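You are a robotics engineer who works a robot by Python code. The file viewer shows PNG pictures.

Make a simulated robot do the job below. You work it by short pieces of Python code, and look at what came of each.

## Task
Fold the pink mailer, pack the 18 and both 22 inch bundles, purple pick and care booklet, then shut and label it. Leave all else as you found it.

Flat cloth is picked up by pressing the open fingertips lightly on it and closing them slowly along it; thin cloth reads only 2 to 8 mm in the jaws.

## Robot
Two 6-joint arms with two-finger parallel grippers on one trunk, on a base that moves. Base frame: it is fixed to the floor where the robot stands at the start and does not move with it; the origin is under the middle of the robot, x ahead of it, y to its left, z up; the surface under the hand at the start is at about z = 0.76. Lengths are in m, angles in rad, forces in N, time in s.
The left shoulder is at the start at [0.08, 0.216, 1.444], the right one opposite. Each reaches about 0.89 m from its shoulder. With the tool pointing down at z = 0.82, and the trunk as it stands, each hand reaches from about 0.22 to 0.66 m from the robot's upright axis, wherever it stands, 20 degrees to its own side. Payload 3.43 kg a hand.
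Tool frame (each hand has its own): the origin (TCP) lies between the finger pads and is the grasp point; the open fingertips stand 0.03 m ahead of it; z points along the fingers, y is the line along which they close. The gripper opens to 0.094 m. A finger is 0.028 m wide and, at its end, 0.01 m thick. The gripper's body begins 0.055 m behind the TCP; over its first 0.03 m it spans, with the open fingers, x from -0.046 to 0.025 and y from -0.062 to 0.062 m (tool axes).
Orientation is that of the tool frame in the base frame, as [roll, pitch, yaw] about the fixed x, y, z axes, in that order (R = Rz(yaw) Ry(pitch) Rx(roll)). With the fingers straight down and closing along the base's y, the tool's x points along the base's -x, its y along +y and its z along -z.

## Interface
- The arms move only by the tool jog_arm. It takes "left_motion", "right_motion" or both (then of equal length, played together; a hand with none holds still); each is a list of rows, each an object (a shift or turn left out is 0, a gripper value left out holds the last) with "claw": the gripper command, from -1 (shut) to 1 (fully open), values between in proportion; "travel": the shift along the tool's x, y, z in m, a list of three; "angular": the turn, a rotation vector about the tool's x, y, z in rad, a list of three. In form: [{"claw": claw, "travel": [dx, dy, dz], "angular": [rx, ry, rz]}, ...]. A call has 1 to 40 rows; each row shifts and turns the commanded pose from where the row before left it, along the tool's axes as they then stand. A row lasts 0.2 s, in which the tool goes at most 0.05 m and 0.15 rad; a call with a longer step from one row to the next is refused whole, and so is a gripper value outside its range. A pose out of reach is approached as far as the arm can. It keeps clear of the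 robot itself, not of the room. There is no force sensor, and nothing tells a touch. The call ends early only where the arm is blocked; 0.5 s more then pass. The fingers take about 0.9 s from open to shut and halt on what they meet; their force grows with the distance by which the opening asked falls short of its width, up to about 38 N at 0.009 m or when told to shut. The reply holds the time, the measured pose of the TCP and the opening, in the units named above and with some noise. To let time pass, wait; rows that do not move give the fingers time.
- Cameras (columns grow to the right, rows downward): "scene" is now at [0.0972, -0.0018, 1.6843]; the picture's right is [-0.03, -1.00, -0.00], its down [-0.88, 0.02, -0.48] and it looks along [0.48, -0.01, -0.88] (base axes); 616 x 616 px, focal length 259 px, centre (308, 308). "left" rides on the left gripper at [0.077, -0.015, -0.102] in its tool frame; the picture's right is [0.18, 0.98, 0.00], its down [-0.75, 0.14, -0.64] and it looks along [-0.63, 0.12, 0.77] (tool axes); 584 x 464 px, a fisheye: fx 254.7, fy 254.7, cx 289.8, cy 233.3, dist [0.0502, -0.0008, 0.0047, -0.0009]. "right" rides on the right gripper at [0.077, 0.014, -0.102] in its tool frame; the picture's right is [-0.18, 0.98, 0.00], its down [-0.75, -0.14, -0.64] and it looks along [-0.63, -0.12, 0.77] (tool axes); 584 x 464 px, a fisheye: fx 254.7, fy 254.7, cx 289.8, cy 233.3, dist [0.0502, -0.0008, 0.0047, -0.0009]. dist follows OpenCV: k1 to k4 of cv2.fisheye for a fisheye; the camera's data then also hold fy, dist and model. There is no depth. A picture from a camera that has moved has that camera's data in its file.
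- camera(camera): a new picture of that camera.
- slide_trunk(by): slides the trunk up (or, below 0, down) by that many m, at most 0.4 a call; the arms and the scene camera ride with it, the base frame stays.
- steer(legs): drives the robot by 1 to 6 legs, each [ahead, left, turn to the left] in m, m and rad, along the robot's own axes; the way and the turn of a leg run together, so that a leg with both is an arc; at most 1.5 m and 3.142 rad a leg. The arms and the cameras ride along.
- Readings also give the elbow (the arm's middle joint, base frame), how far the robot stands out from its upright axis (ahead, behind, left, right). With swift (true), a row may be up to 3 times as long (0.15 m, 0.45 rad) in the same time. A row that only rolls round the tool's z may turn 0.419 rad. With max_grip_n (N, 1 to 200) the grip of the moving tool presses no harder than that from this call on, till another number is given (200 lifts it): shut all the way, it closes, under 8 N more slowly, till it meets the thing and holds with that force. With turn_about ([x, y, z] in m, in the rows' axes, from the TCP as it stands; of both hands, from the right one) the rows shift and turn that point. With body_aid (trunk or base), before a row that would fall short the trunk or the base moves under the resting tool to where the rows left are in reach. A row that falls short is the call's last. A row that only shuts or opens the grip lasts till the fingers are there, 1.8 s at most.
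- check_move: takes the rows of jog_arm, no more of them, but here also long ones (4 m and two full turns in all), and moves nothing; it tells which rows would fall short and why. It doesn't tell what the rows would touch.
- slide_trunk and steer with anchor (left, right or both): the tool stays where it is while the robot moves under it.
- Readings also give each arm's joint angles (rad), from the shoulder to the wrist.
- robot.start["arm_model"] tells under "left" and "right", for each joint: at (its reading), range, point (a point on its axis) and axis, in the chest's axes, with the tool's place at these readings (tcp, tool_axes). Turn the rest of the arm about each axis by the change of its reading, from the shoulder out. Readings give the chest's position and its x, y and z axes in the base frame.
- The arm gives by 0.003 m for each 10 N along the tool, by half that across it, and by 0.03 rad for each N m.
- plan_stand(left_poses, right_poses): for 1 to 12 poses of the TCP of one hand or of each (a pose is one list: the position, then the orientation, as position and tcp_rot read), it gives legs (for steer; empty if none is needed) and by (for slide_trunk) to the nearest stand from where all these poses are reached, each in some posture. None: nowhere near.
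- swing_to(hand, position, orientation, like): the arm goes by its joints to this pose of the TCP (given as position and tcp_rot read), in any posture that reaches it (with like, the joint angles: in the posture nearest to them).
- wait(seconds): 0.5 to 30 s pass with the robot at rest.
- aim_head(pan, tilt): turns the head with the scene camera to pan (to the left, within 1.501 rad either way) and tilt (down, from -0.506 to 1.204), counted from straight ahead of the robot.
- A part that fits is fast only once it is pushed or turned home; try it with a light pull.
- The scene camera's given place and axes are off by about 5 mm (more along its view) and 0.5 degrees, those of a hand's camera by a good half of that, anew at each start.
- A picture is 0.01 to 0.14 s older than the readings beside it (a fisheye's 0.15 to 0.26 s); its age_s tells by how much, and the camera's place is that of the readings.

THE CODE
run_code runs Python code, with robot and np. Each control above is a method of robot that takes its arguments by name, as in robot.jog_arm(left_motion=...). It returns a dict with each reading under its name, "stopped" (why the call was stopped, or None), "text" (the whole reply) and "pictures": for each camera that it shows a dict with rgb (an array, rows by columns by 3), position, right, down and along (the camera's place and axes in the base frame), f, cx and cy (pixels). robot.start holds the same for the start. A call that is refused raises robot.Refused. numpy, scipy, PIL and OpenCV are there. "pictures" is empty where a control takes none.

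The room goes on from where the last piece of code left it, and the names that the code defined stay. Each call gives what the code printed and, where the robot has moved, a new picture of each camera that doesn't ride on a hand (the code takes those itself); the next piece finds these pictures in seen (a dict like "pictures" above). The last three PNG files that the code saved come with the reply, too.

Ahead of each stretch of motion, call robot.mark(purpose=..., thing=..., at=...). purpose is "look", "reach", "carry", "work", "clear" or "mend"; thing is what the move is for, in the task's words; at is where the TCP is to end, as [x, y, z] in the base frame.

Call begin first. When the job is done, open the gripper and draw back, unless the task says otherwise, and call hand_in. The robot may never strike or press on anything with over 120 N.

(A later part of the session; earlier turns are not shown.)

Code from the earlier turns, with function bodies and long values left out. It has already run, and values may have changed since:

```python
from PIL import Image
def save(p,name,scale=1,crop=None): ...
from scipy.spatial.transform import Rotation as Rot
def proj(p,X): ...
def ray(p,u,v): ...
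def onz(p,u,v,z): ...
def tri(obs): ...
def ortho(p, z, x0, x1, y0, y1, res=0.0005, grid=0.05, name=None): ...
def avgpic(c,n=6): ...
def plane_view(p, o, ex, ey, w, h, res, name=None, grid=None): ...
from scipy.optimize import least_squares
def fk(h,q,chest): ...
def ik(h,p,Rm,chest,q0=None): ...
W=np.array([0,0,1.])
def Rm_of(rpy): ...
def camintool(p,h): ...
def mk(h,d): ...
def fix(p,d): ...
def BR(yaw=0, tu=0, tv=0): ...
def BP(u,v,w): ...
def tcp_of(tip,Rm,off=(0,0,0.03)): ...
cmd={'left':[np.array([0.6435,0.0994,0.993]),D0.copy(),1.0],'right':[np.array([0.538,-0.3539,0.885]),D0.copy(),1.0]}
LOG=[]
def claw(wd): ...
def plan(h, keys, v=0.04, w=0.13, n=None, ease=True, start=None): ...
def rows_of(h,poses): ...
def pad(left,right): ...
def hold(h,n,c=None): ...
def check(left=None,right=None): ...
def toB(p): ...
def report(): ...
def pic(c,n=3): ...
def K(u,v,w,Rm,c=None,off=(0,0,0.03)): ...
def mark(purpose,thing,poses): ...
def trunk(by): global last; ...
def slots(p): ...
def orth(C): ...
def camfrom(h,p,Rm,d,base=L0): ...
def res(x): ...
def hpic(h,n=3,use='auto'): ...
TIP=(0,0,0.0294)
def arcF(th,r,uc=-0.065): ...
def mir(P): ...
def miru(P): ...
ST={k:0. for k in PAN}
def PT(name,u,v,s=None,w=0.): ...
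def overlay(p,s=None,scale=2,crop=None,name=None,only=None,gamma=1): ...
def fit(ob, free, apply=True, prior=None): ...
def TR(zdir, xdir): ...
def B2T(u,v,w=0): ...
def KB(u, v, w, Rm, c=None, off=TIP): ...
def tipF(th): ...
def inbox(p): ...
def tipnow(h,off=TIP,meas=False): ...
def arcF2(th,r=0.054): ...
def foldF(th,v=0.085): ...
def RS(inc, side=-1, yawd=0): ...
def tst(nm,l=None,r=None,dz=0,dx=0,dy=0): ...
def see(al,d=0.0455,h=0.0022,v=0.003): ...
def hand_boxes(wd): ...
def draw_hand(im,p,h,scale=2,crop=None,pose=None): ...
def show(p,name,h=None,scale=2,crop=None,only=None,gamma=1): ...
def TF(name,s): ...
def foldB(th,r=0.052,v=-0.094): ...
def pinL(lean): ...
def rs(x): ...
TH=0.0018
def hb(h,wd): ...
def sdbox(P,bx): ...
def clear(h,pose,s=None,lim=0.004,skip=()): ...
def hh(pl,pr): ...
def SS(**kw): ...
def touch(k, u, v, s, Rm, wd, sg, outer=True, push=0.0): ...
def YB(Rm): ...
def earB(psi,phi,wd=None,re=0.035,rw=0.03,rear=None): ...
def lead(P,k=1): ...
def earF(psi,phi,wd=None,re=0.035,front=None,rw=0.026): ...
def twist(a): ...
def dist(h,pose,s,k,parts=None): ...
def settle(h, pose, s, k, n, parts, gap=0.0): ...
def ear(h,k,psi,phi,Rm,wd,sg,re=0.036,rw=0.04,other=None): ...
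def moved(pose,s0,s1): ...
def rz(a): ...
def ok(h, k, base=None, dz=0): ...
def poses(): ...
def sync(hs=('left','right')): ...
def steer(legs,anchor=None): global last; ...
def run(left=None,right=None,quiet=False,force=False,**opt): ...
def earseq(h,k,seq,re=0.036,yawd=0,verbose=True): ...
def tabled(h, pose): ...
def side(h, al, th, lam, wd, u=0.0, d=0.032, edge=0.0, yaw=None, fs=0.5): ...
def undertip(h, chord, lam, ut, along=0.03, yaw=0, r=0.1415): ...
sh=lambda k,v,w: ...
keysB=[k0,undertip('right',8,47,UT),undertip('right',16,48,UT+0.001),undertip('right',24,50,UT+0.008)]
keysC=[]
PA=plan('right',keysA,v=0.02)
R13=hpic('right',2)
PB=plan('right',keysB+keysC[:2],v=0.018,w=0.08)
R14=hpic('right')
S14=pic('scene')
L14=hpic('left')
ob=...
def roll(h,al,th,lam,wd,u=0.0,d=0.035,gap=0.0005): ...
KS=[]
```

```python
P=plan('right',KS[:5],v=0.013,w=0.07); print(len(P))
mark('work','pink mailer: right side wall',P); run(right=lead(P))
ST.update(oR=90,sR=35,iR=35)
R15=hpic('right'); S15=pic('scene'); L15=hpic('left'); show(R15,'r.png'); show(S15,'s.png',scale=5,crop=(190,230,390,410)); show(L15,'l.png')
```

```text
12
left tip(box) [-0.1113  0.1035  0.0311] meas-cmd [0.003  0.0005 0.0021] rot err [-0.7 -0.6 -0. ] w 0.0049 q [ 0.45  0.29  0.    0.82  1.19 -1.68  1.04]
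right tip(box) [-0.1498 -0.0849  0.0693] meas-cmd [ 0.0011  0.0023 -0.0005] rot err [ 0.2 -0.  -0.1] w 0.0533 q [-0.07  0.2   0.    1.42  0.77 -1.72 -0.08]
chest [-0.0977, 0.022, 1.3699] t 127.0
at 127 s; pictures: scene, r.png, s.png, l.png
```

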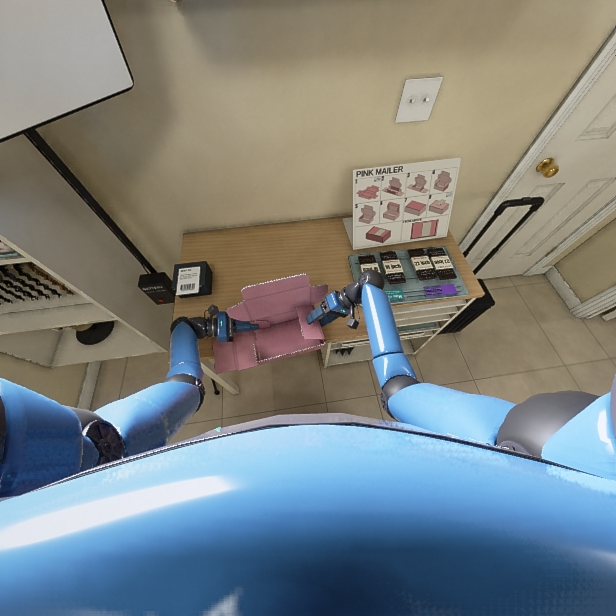

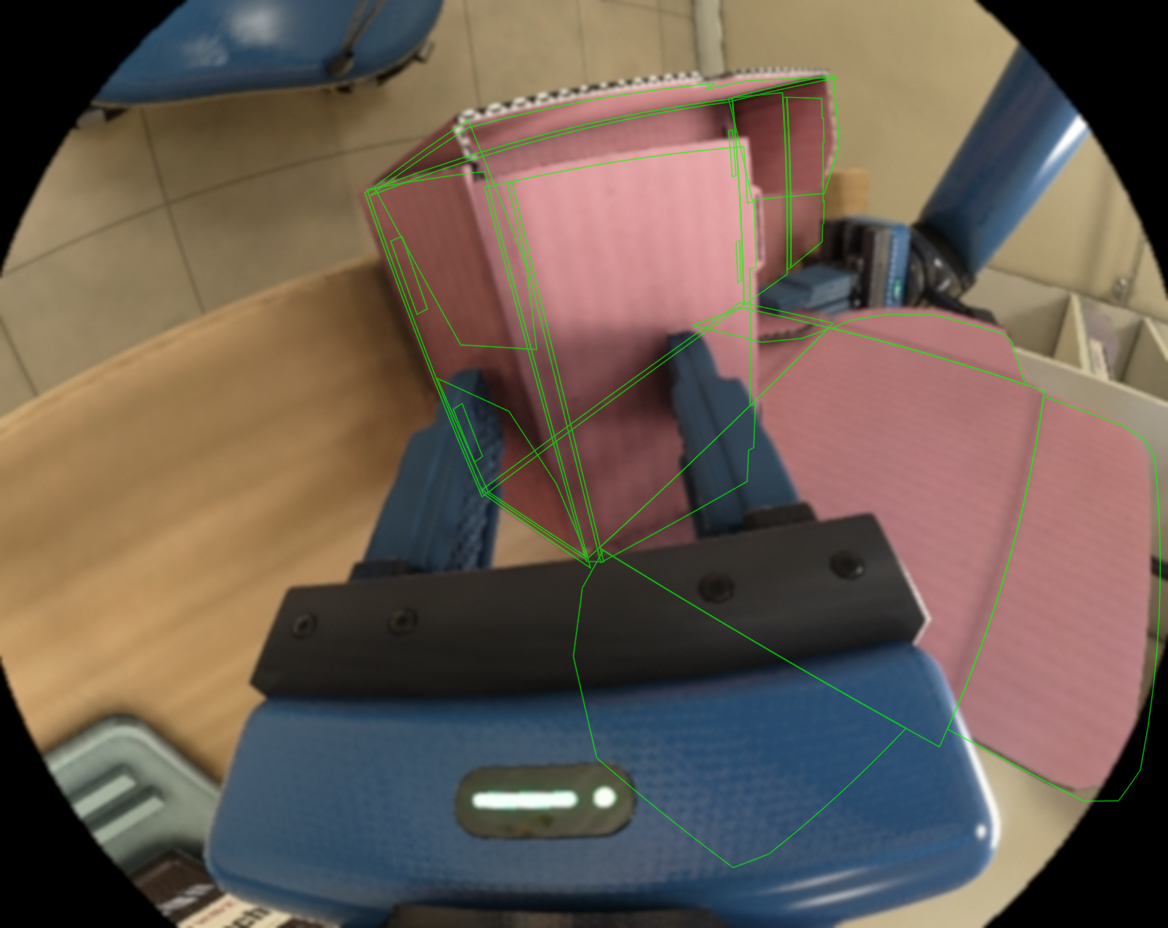

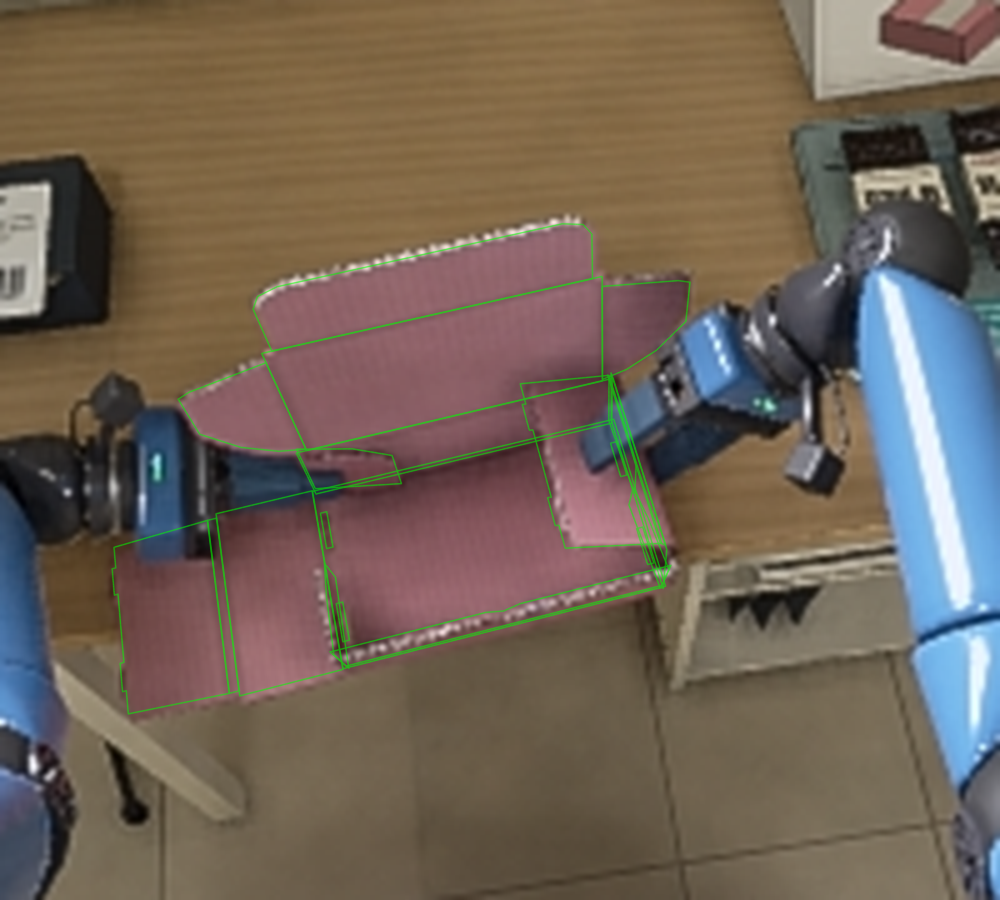

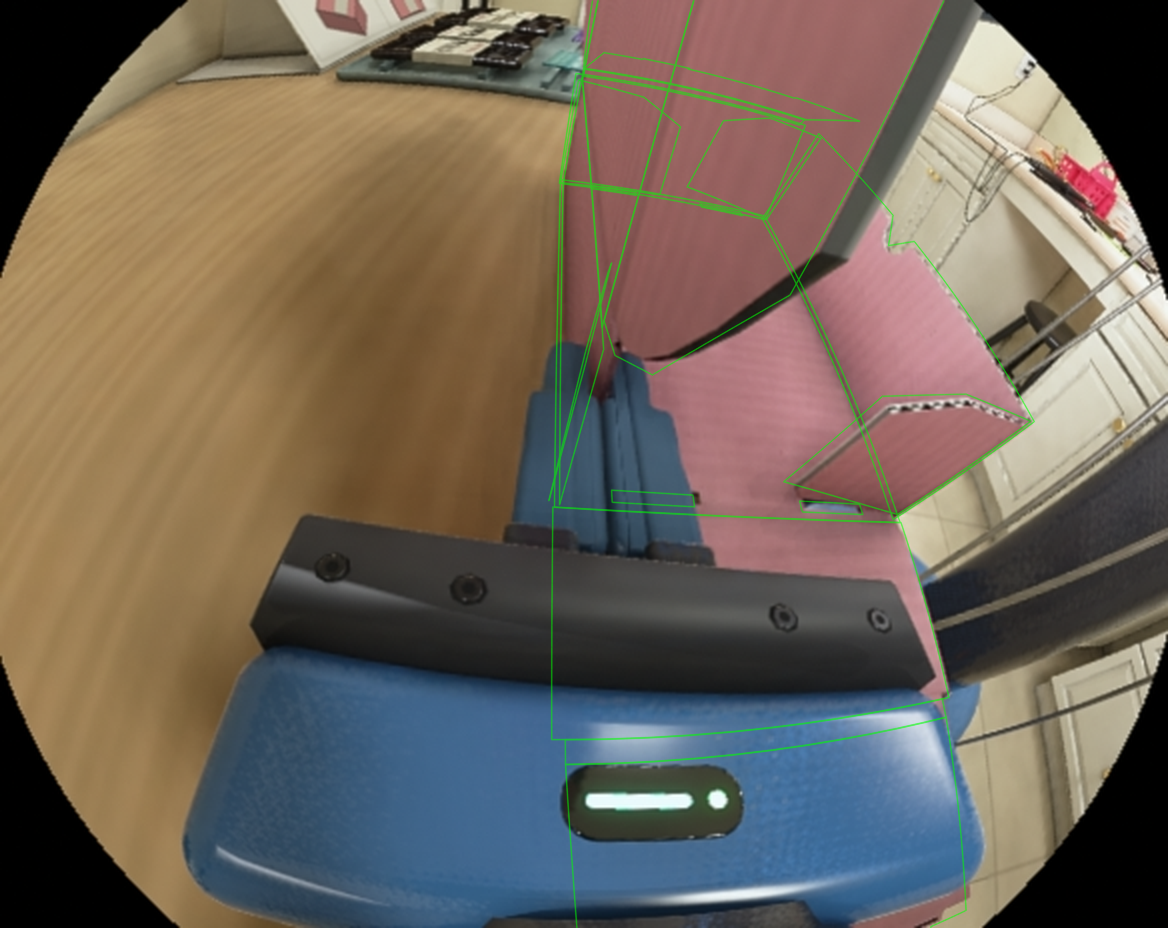

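```python
def fitw(ob,free,apply=True,prior=None):
    # like fit, with a seventh entry: the point's w in its panel; prior: {name:(value,sigma)}
    def f(x):
        s=dict(ST); s.update(zip(free,x))
        r=[proj(o[0],PT(o[1],o[2],o[3],s,o[6] if len(o)>6 else 0))-[o[4],o[5]] for o in ob]
        if prior: r.append(np.array([(s[k]-v)/sg for k,(v,sg) in prior.items()]))
        return np.concatenate(r)
    r=least_squares(f,[ST.get(k,0) for k in free],x_scale=[0.001 if k in('du','dv','dw') else 1 for k in free])
    print({k:round(float(x),4) for k,x in zip(free,r.x)},'res',np.round(r.fun,1))
    if apply: ST.update(zip(free,[float(x) for x in r.x]))
ob=[(R15,'base',-0.0675,-0.112,362/2,194/2,-TH),(R15,'front',-0.135,-0.11,456/2,121/2,-TH),(R15,'oR',-0.068,-0.181,463/2,168/2,-TH),(R15,'iR',-0.061,-0.2535,746/2,138/2,-TH),(R15,'front',-0.135,0.11,828/2,72/2,-TH),(R15,'base',0.0675,-0.112,487/2,497/2,-TH),(L15,'front',-0.135,0.11,1033/2,421/2),(L15,'base',-0.035,0.1067,832/2,507/2)]
fitw(ob,['du','dv','dw','yaw','pitch','roll','front','oR','iR'],prior={'dw':(0.002,0.002),'pitch':(0,1),'roll':(0,0.7)})
show(R15,'r.png',scale=4,crop=(160,20,460,290)); save(R15,'r2.png',10,(200,40,300,130))
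```

```text
{'du': -0.1618, 'dv': 0.0092, 'dw': 0.0044, 'yaw': 7.0558, 'pitch': -1.0983, 'roll': -0.0301, 'front': 80.4256, 'oR': 88.9308, 'iR': 33.1258} res [-1.1  0.7  0.2 -0.   0.1  0.6  0.  -0.5  2.4 -0.4 -1.6  0.4 -0.3  1.5
  0.4  0.5  1.2 -1.1 -0. ]
at 127 s; pictures: r.png, r2.png
```

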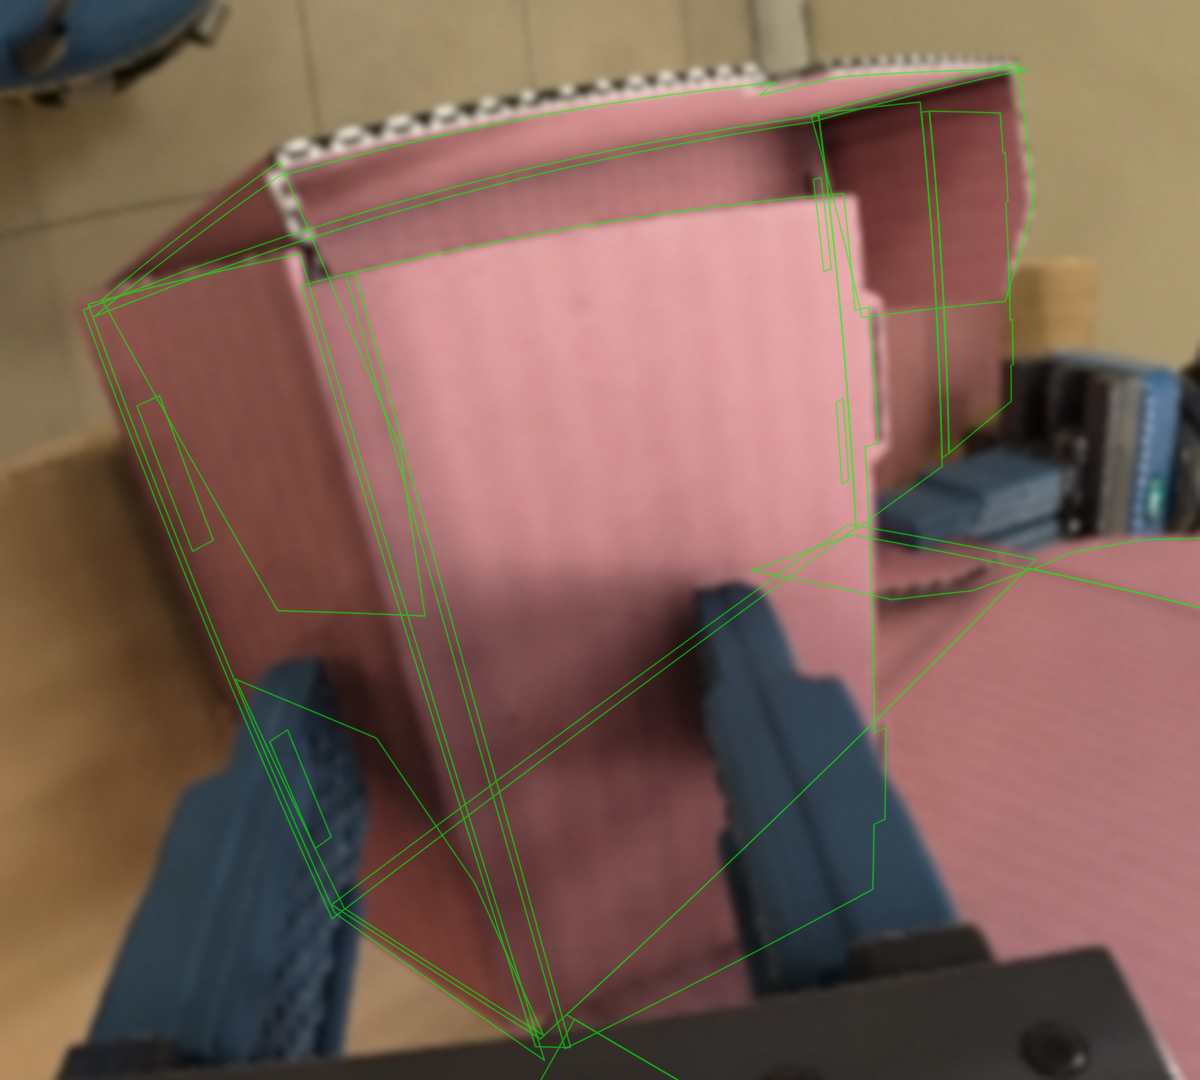

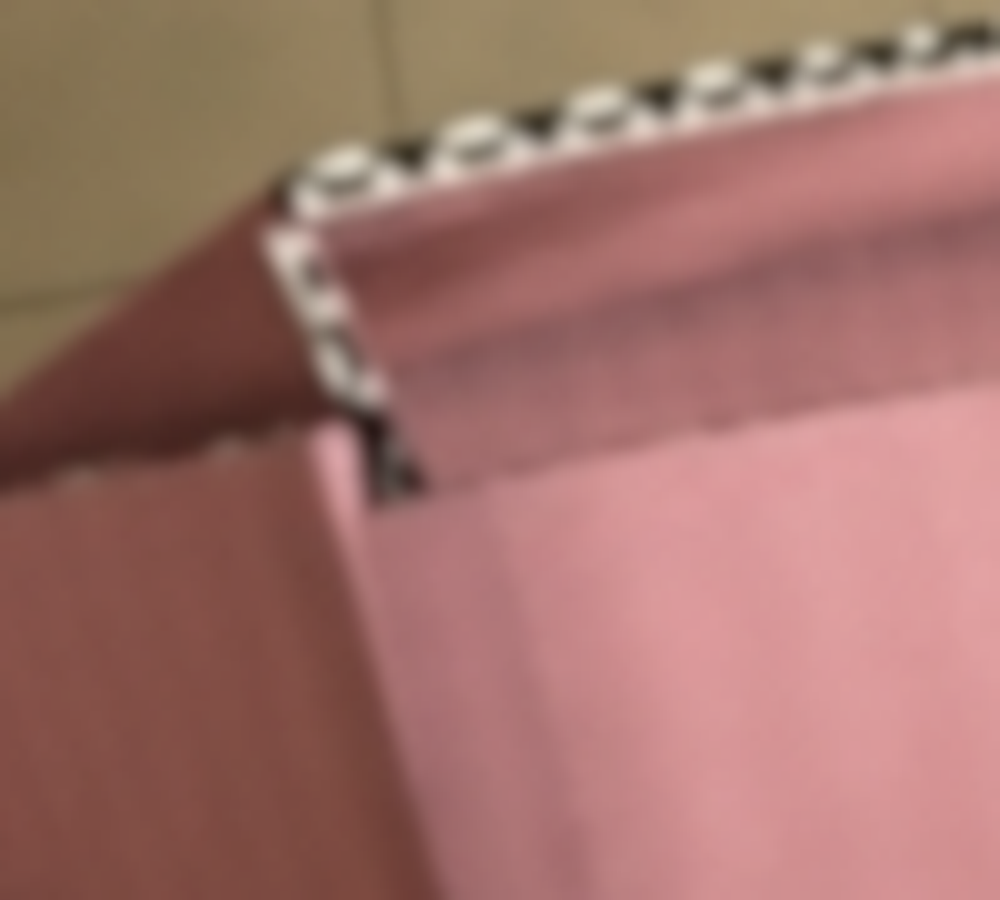

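```python
def about(pose,pt,axis,deg,shift=0):
    D=Rot.from_rotvec(np.asarray(axis)*np.radians(deg)).as_matrix()
    return (D@(pose[0]-pt)+pt+shift,D@pose[1],pose[2])
Rb,tb=TF('base',ST)
pl=about(cmd['left'],PT('base',0.0675,0.09),Rb[:,1],2.0,-0.002*W)
ST.update(dw=0.001,pitch=0,roll=0,back=88)
KS=[]
for al,th,lam,wd,u,d in ((90,92,34,None,-0.002,0.036),(90,114,24,None,-0.002,0.036),(90,136,15,None,-0.002,0.036),(90,156,7,None,-0.002,0.036),(90,170,2,None,-0.002,0.036)):
    p,s=roll('right',al,th,lam,wd,u,d); p=(p[0],p[1],p[2]-0.002/0.047); KS.append(p)
P=plan('right',KS,v=0.007,w=0.075); print(len(P))
mark('work','pink mailer: right inner wall',P); run(left=plan('left',[pl],n=3),right=lead(P))
ST.update(oR=90,sR=85,iR=85)
R16=hpic('right'); S16=pic('scene'); L16=hpic('left'); show(R16,'r.png'); save(R16,'r2.png',5,(200,60,400,280)); show(S16,'s.png',scale=5,crop=(190,230,390,410))
```

```text
12
left tip(box) [-0.1109  0.1037  0.0312] meas-cmd [0.0024 0.0006 0.0039] rot err [-0.6 -0.9  0.1] w 0.0048 q [ 0.44  0.31  0.    0.78  1.19 -1.68  1.05]
right tip(box) [-0.1491 -0.0965  0.0475] meas-cmd [ 0.0015 -0.0003  0.0142] rot err [ 0.1 -0.3 -0.3] w 0.016 q [-0.42  0.21  0.    1.53  0.03 -1.74  0.18]
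chest [-0.1003, 0.0218, 1.3679] t 129.9
at 130 s; pictures: scene, r.png, r2.png, s.png
```

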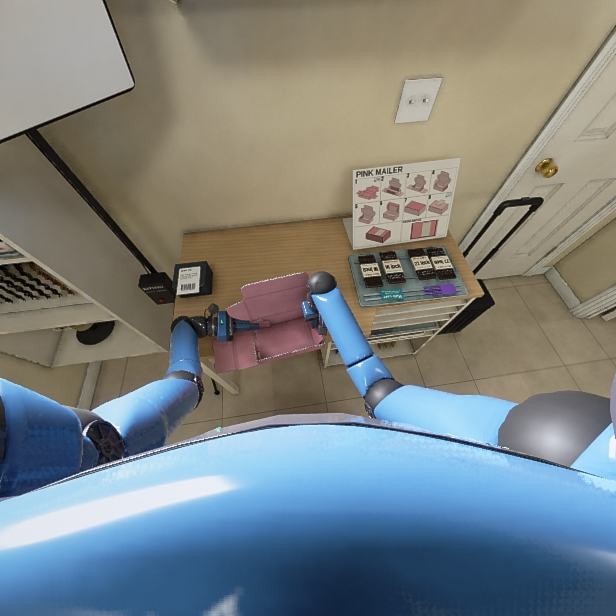

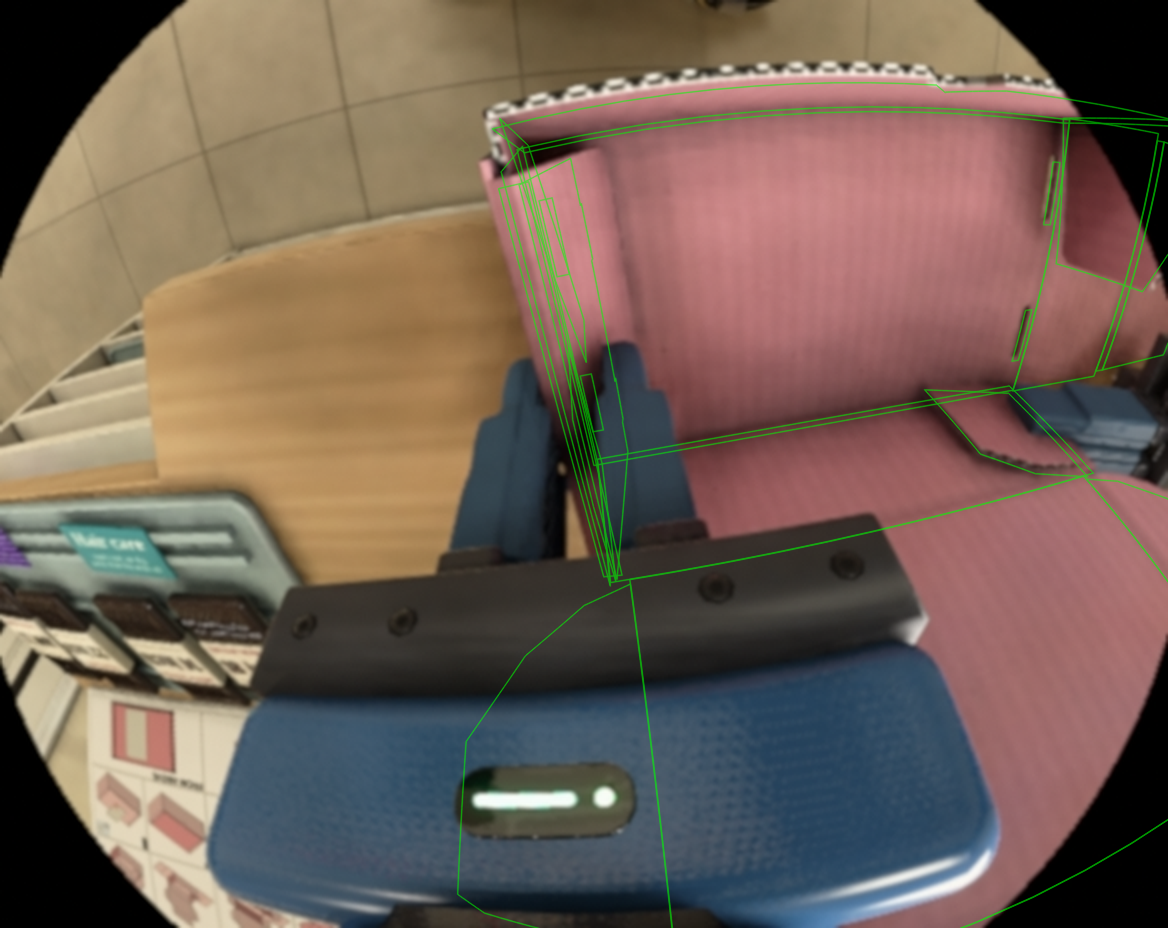

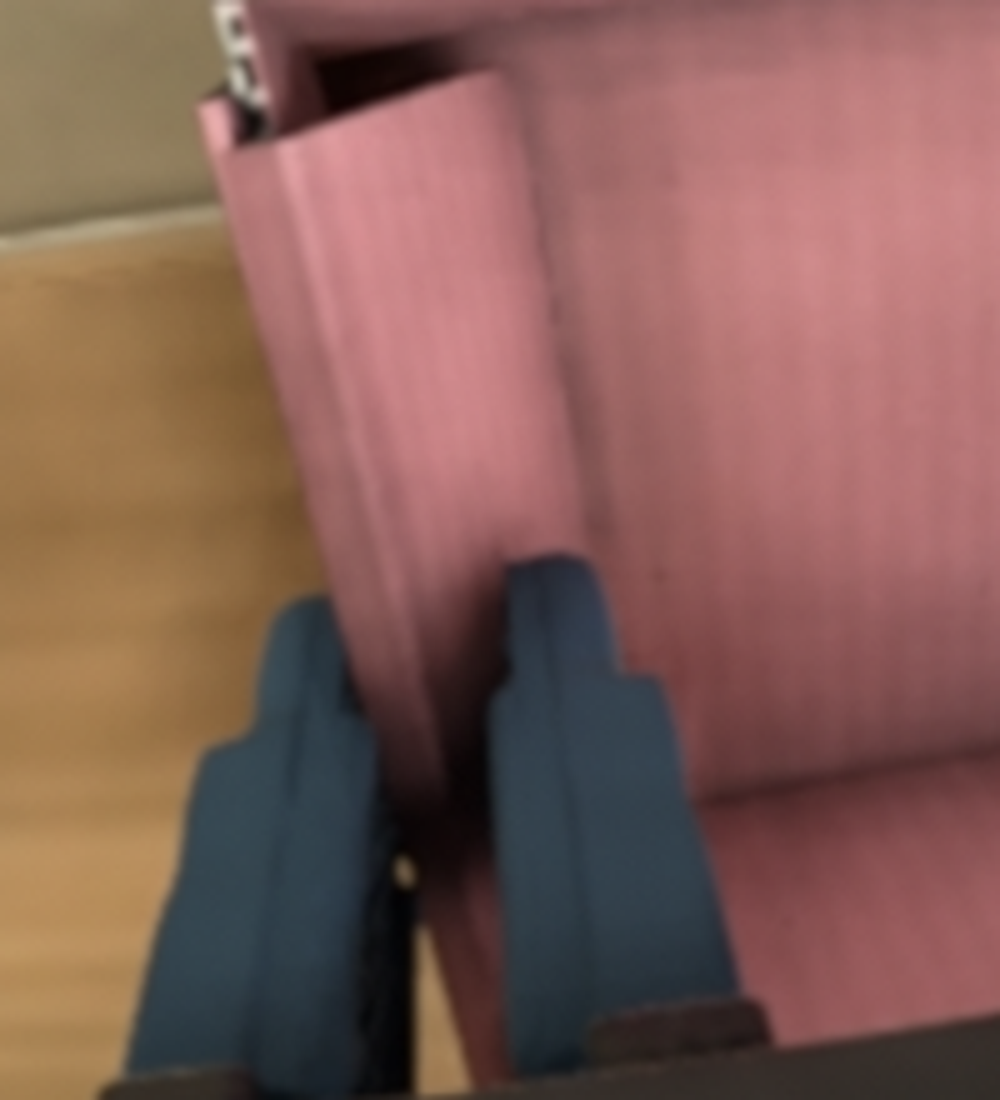

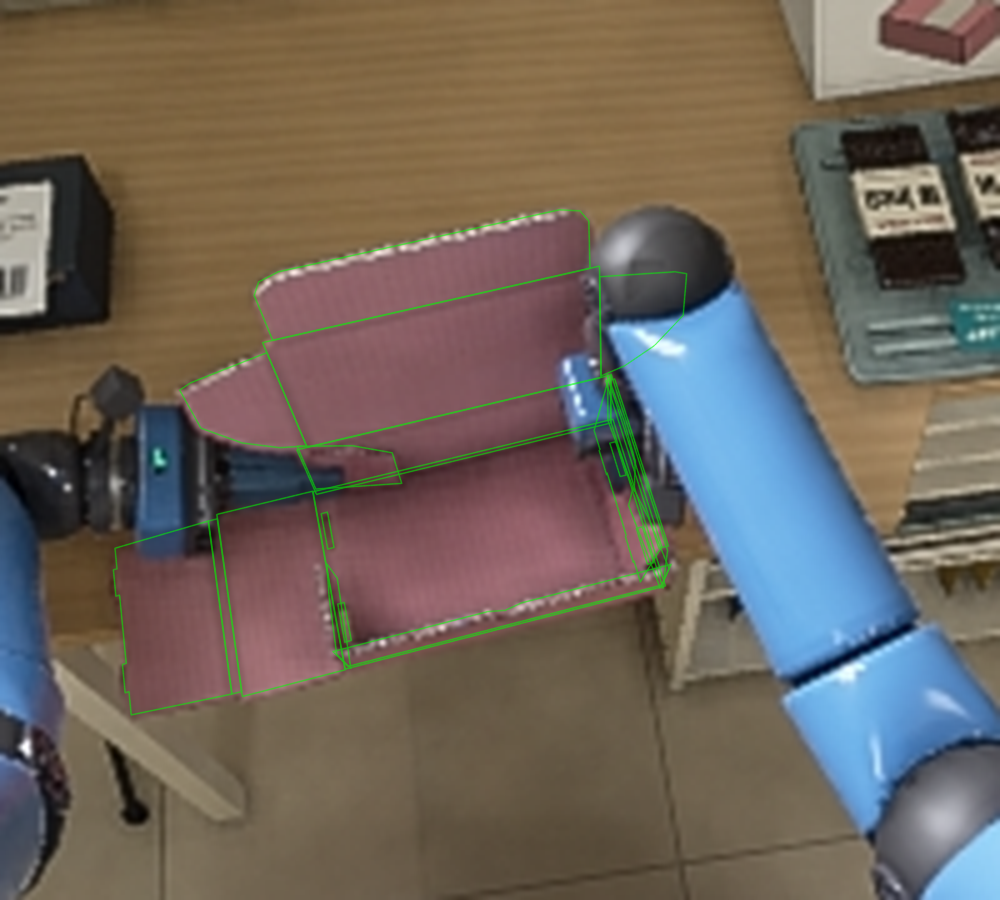

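```python
ob=[(R16,'oR',-0.068,-0.181,239.6,81,-TH),(R16,'sR',-0.0645,-0.181,246.4,90.4,-TH),(R16,'sR',-0.0645,-0.1875,257,88,-TH),(R16,'iR',-0.061,-0.2535,300,73.6,-TH),(R16,'base',-0.035,0.1067,1051/2,190/2),(R16,'base',0.035,0.1067,1022/2,335/2),(R16,'front',-0.135,-0.11,487/2,111/2,-TH)]
fitw(ob,['du','dv','dw','yaw','roll','front','oR','sR','iR'],prior={'dw':(0.0,0.001),'roll':(0,0.5),'sR':(85,15)})
print('tab',np.round(inbox(PT('iR',-0.035,-0.256)),4),np.round(inbox(PT('iR',-0.035,-0.256,None,-TH)),4))
show(R16,'r.png',scale=7,crop=(220,40,380,200)); save(R16,'r2.png',12,(270,60,340,180))
save(S16,'s.png',12,(290,290,350,360)); save(L16,'l.png',2)
```

```text
{'du': -0.1635, 'dv': 0.0085, 'dw': 0.0003, 'yaw': 6.7636, 'roll': 0.1687, 'front': 80.6783, 'oR': 89.0794, 'sR': 66.8031, 'iR': 95.4004} res [ 2.1  1.  -2.5 -0.3  0.4 -0.5 -0.  -0.2  0.2  0.5 -0.4 -0.7  0.  -0.
  0.3  0.3 -1.2]
tab [-0.035  -0.0869  0.0044] [-0.035  -0.0852  0.005 ]
at 130 s; pictures: r2.png, s.png, l.png
```

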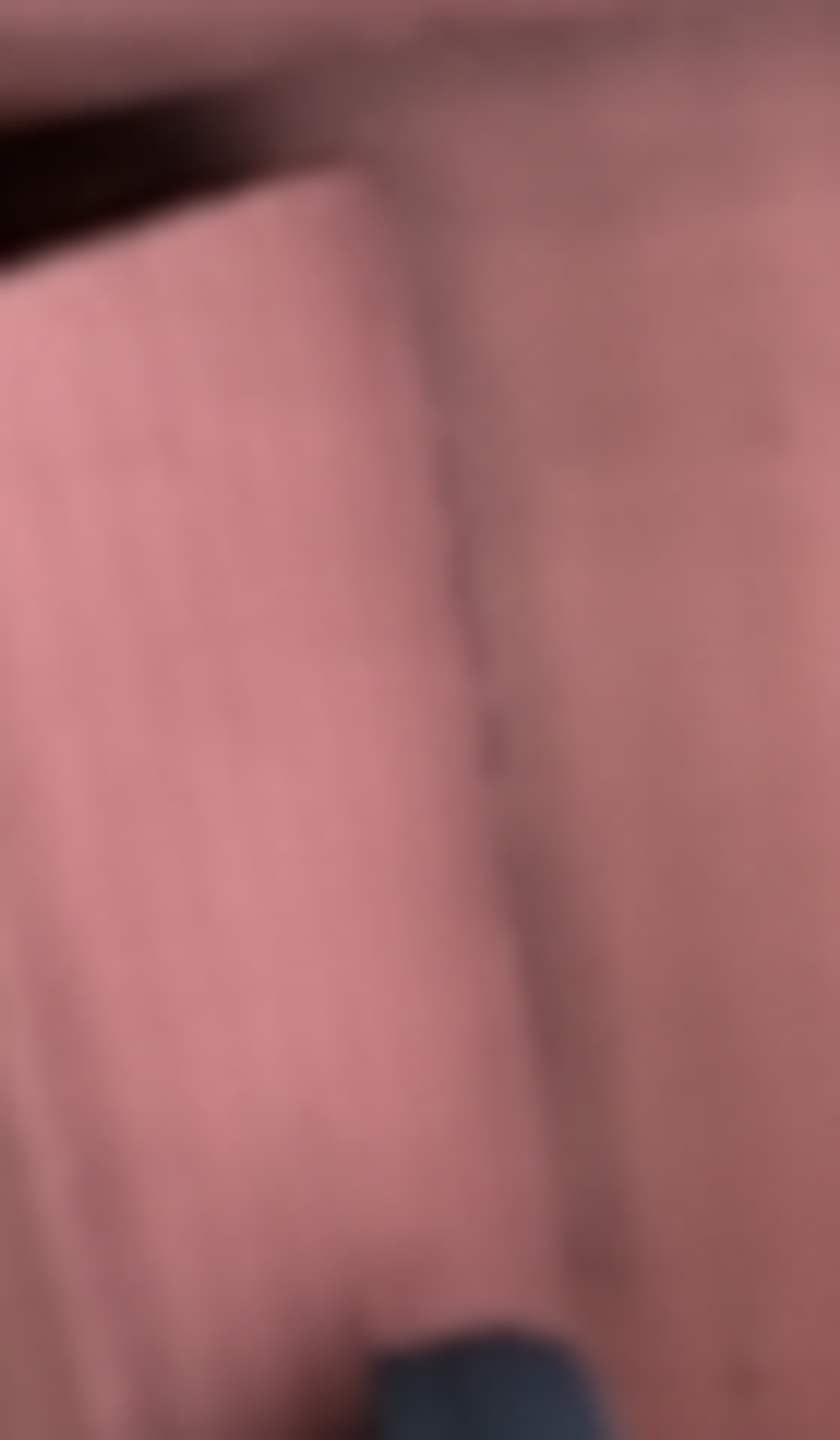

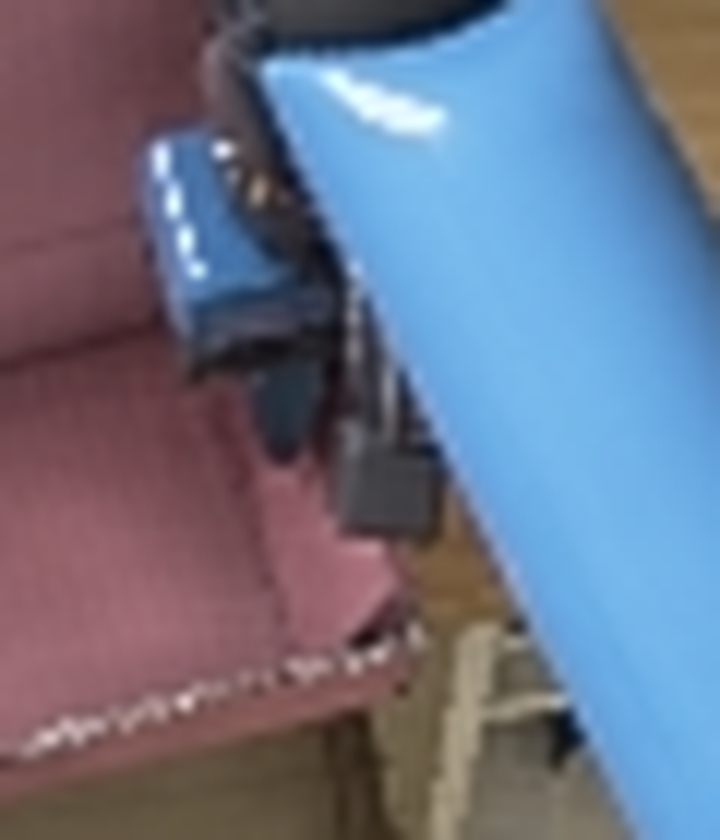

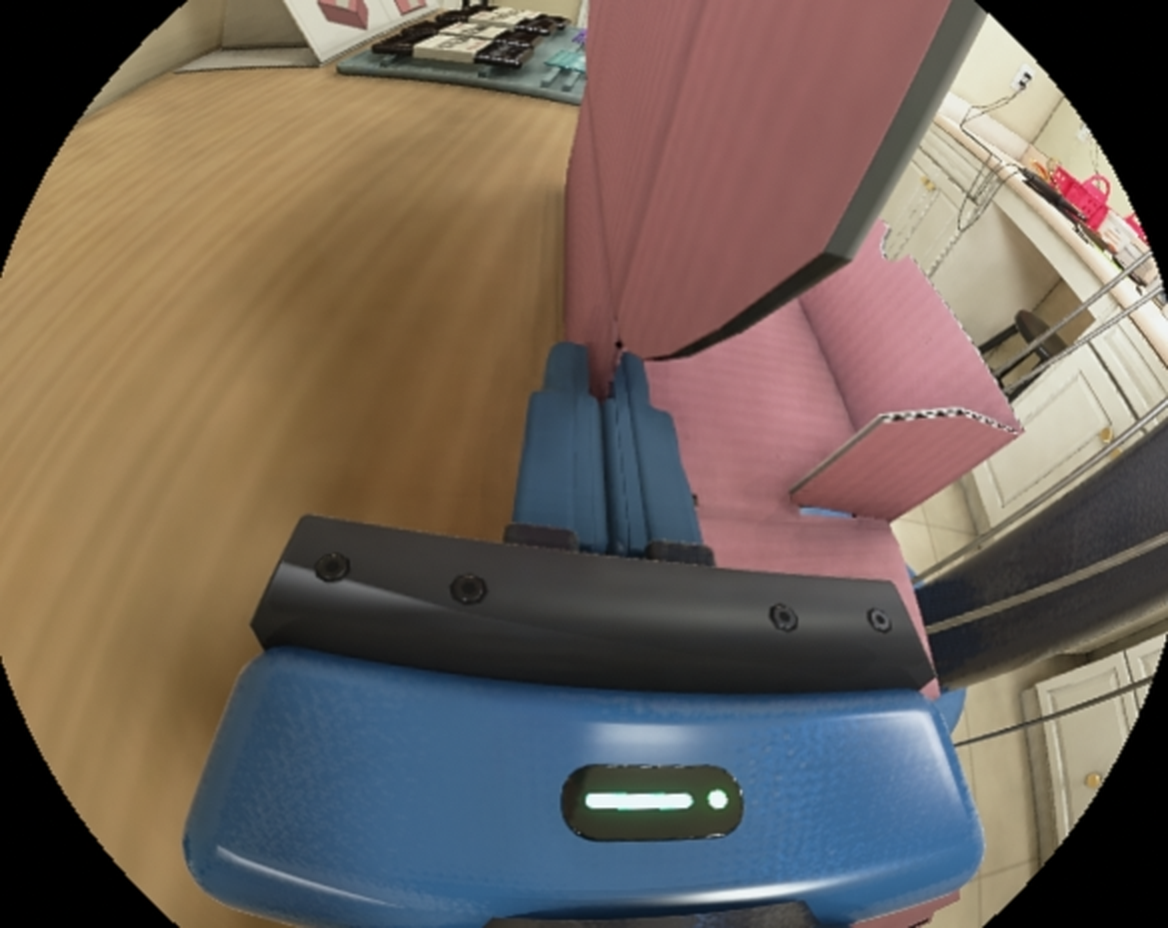

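```python
ST.update(roll=0,dw=0)
print(np.round(inbox(tipnow('right',meas=True)),4))
k=KB(0.0,-0.109,0.043,BR(0),-1)
P=plan('right',[k],n=4); P=[(p[0],p[1],c) for p,c in zip(P,(claw(0.008),claw(0.004),-1,-1))]
mark('work','pink mailer: right inner wall',P); r=run(right=P); print(r['text'][-300:])
ST.update(oR=90,sR=88,iR=92)
R17=hpic('right'); show(R17,'r.png'); save(R17,'r2.png',7,(220,40,380,200)); S17=pic('scene'); save(S17,'s.png',7,(210,260,360,390))
```

```text
[ 0.0019 -0.106   0.0481]
left tip(box) [-0.1109  0.1043  0.0312] meas-cmd [0.0025 0.0012 0.0039] rot err [-0.8 -0.5  0.1] w 0.0048 q [ 0.44  0.3   0.    0.79  1.19 -1.69  1.06]
right tip(box) [-0.1483 -0.0995  0.0453] meas-cmd [0.0023 0.0003 0.0029] rot err [-0.1 -0.3  0.2] w 0.0084 q [-0.43  0.21  0.    1.54 -0.   -1.74  0.19]
chest [-0.0978, 0.0222, 1.3692] t 131.5
 of: [2.793, -3.142]
trunk travel left (down, up): [-0.7, 0.14]
robot x, y, heading: [-0.098, 0.022, 0.003]
stands out: [0.521, 0.385, 0.445, 0.329]
chest position: [-0.0978, 0.0222, 1.3692]
chest axes: [[1.0, 0.0, 0.0013], [0.0, 1.0, -0.0002], [-0.0013, 0.0002, 1.0]]
head pan, tilt: [-0.026, 1.072]
at 132 s; pictures: scene, r.png, r2.png, s.png
```

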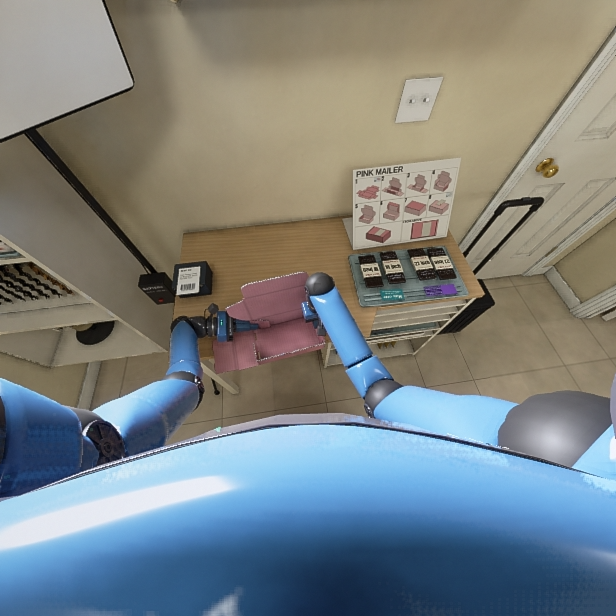

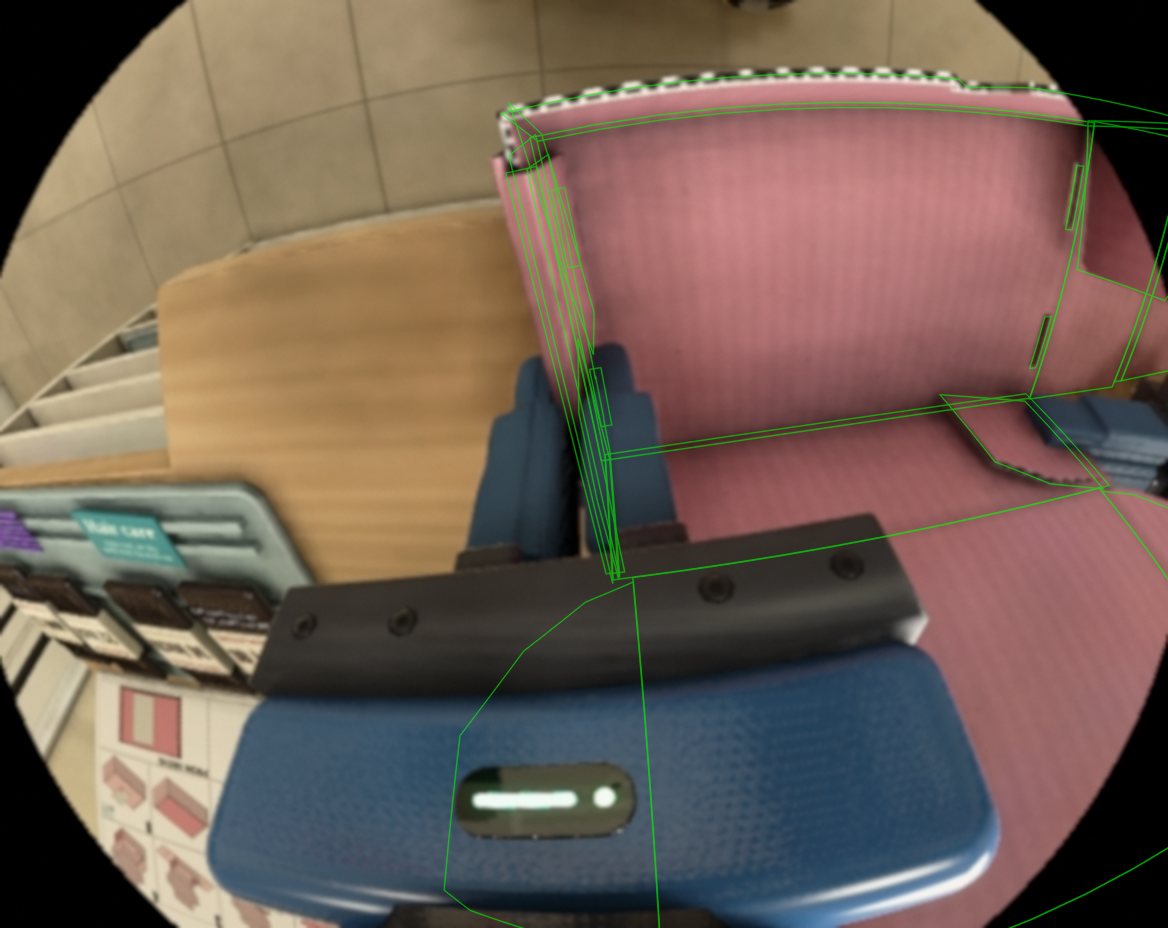

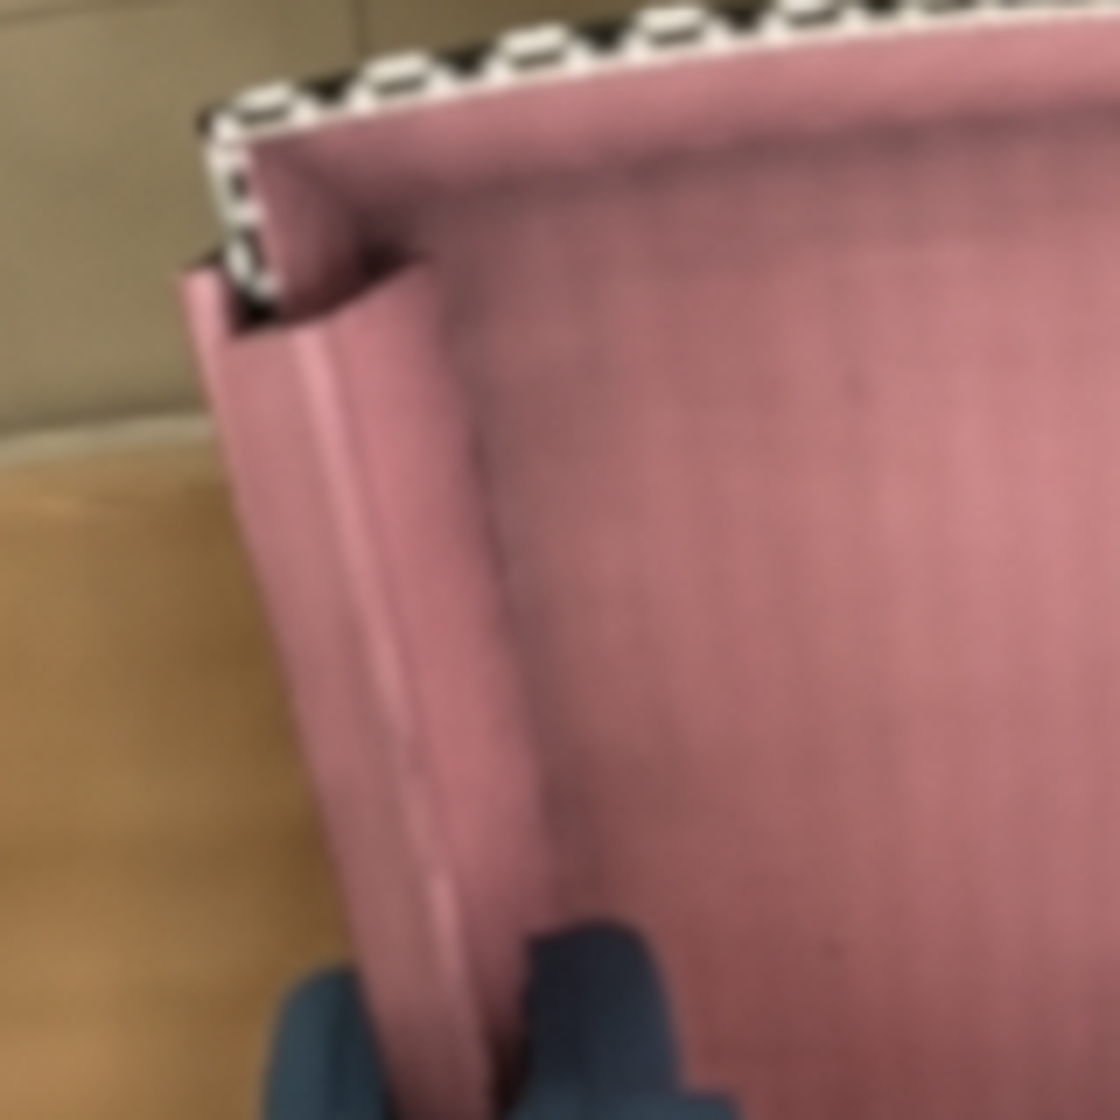

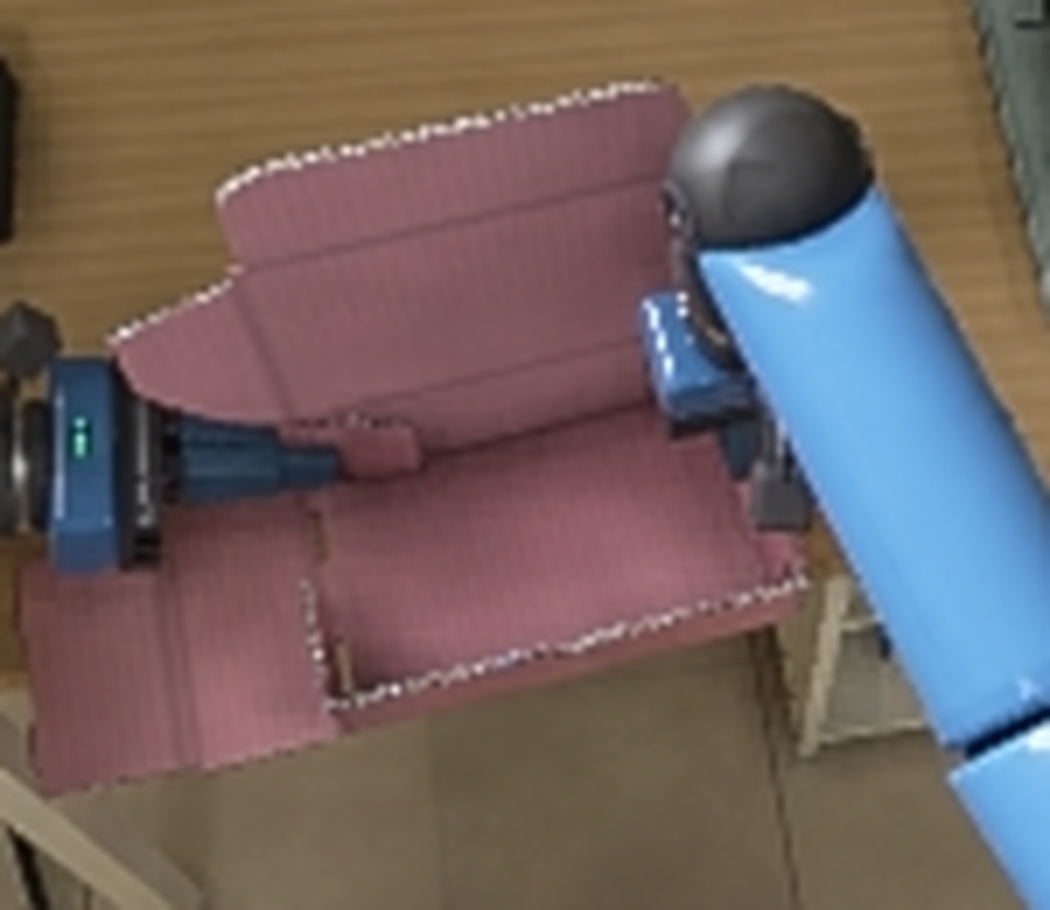

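```python
print(LOG[-1]); print([t for t in LOG if 'click' in t or 'hear' in t or 'sound' in t][-2:])
ob=[(R17,'oR',-0.068,-0.181,220+182/7,40+272/7,-TH),(R17,'sR',-0.0645,-0.1875,220+300/7,40+328/7,-TH),(R17,'iR',-0.061,-0.2535,220+428/7,40+258/7,-TH),(R17,'base',-0.035,0.1067,1075/2,198/2),(R17,'base',0.035,0.1067,1040/2,342/2),(R17,'front',-0.135,-0.11,220+205/7,40+112/7,-TH)]
fitw(ob,['du','dv','dw','yaw','roll','front','oR','sR','iR'],prior={'dw':(0.0,0.001),'roll':(0,0.5),'sR':(85,10)})
print('tab',np.round(inbox(PT('iR',-0.035,-0.256)),4),np.round(inbox(PT('iR',-0.035,-0.256,None,-TH)),4))
R17=hpic('right',10)
a=np.asarray(R17['rgb'])[60:190,240:320].astype(float); a=(a-a.min())/(a.max()-a.min()); g=a.mean(2); g=np.clip((g-0.35)/0.45,0,1)
Image.fromarray((g*255).astype(np.uint8)).resize((720,1170),Image.BICUBIC).save('r2.png')
show(R17,'r.png',scale=9,crop=(240,60,320,190),only=['base'])
```

```text
time_s: 131.5
left_position: [0.384, 0.2206, 0.8006]
left_tcp_rot: [3.041, -1.29, -1.305]
left_width: 0.0048
left_joint angles: [0.445, 0.305, 0.0, 0.791, 1.19, -1.686, 1.063]
left_elbow: [0.1151, 0.3015, 1.0372]
right_position: [0.3755, -0.0146, 0.8364]
right_tcp_rot: [-3.138, 0.004, -2.901]
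right_width: 0.0084
right_joint angles: [-0.429, 0.209, 0.0, 1.536, -0.005, -1.745, 0.19]
right_elbow: [0.0821, -0.147, 1.0208]
right joints allow a turn about the tool's z of: [2.793, -3.142]
trunk travel left (down, up): [-0.7, 0.14]
robot x, y, heading: [-0.098, 0.022, 0.003]
stands out: [0.521, 0.385, 0.445, 0.329]
chest position: [-0.0978, 0.0222, 1.3692]
chest axes: [[1.0, 0.0, 0.0013], [0.0, 1.0, -0.0002], [-0.0013, 0.0002, 1.0]]
head pan, tilt: [-0.026, 1.072]
[]
{'du': -0.1635, 'dv': 0.0082, 'dw': 0.0, 'yaw': 6.8701, 'roll': -0.0035, 'front': 81.6883, 'oR': 88.8809, 'sR': 77.0938, 'iR': 100.0874} res [-0.   1.6  0.1 -1.2 -0.1 -0.6 -0.2 -0.1  0.2  0.3  0.1 -0.   0.  -0.
 -0.8]
tab [-0.035  -0.1041  0.0003] [-0.035  -0.1023  0.0004]
at 132 s; pictures: r2.png, r.png
```

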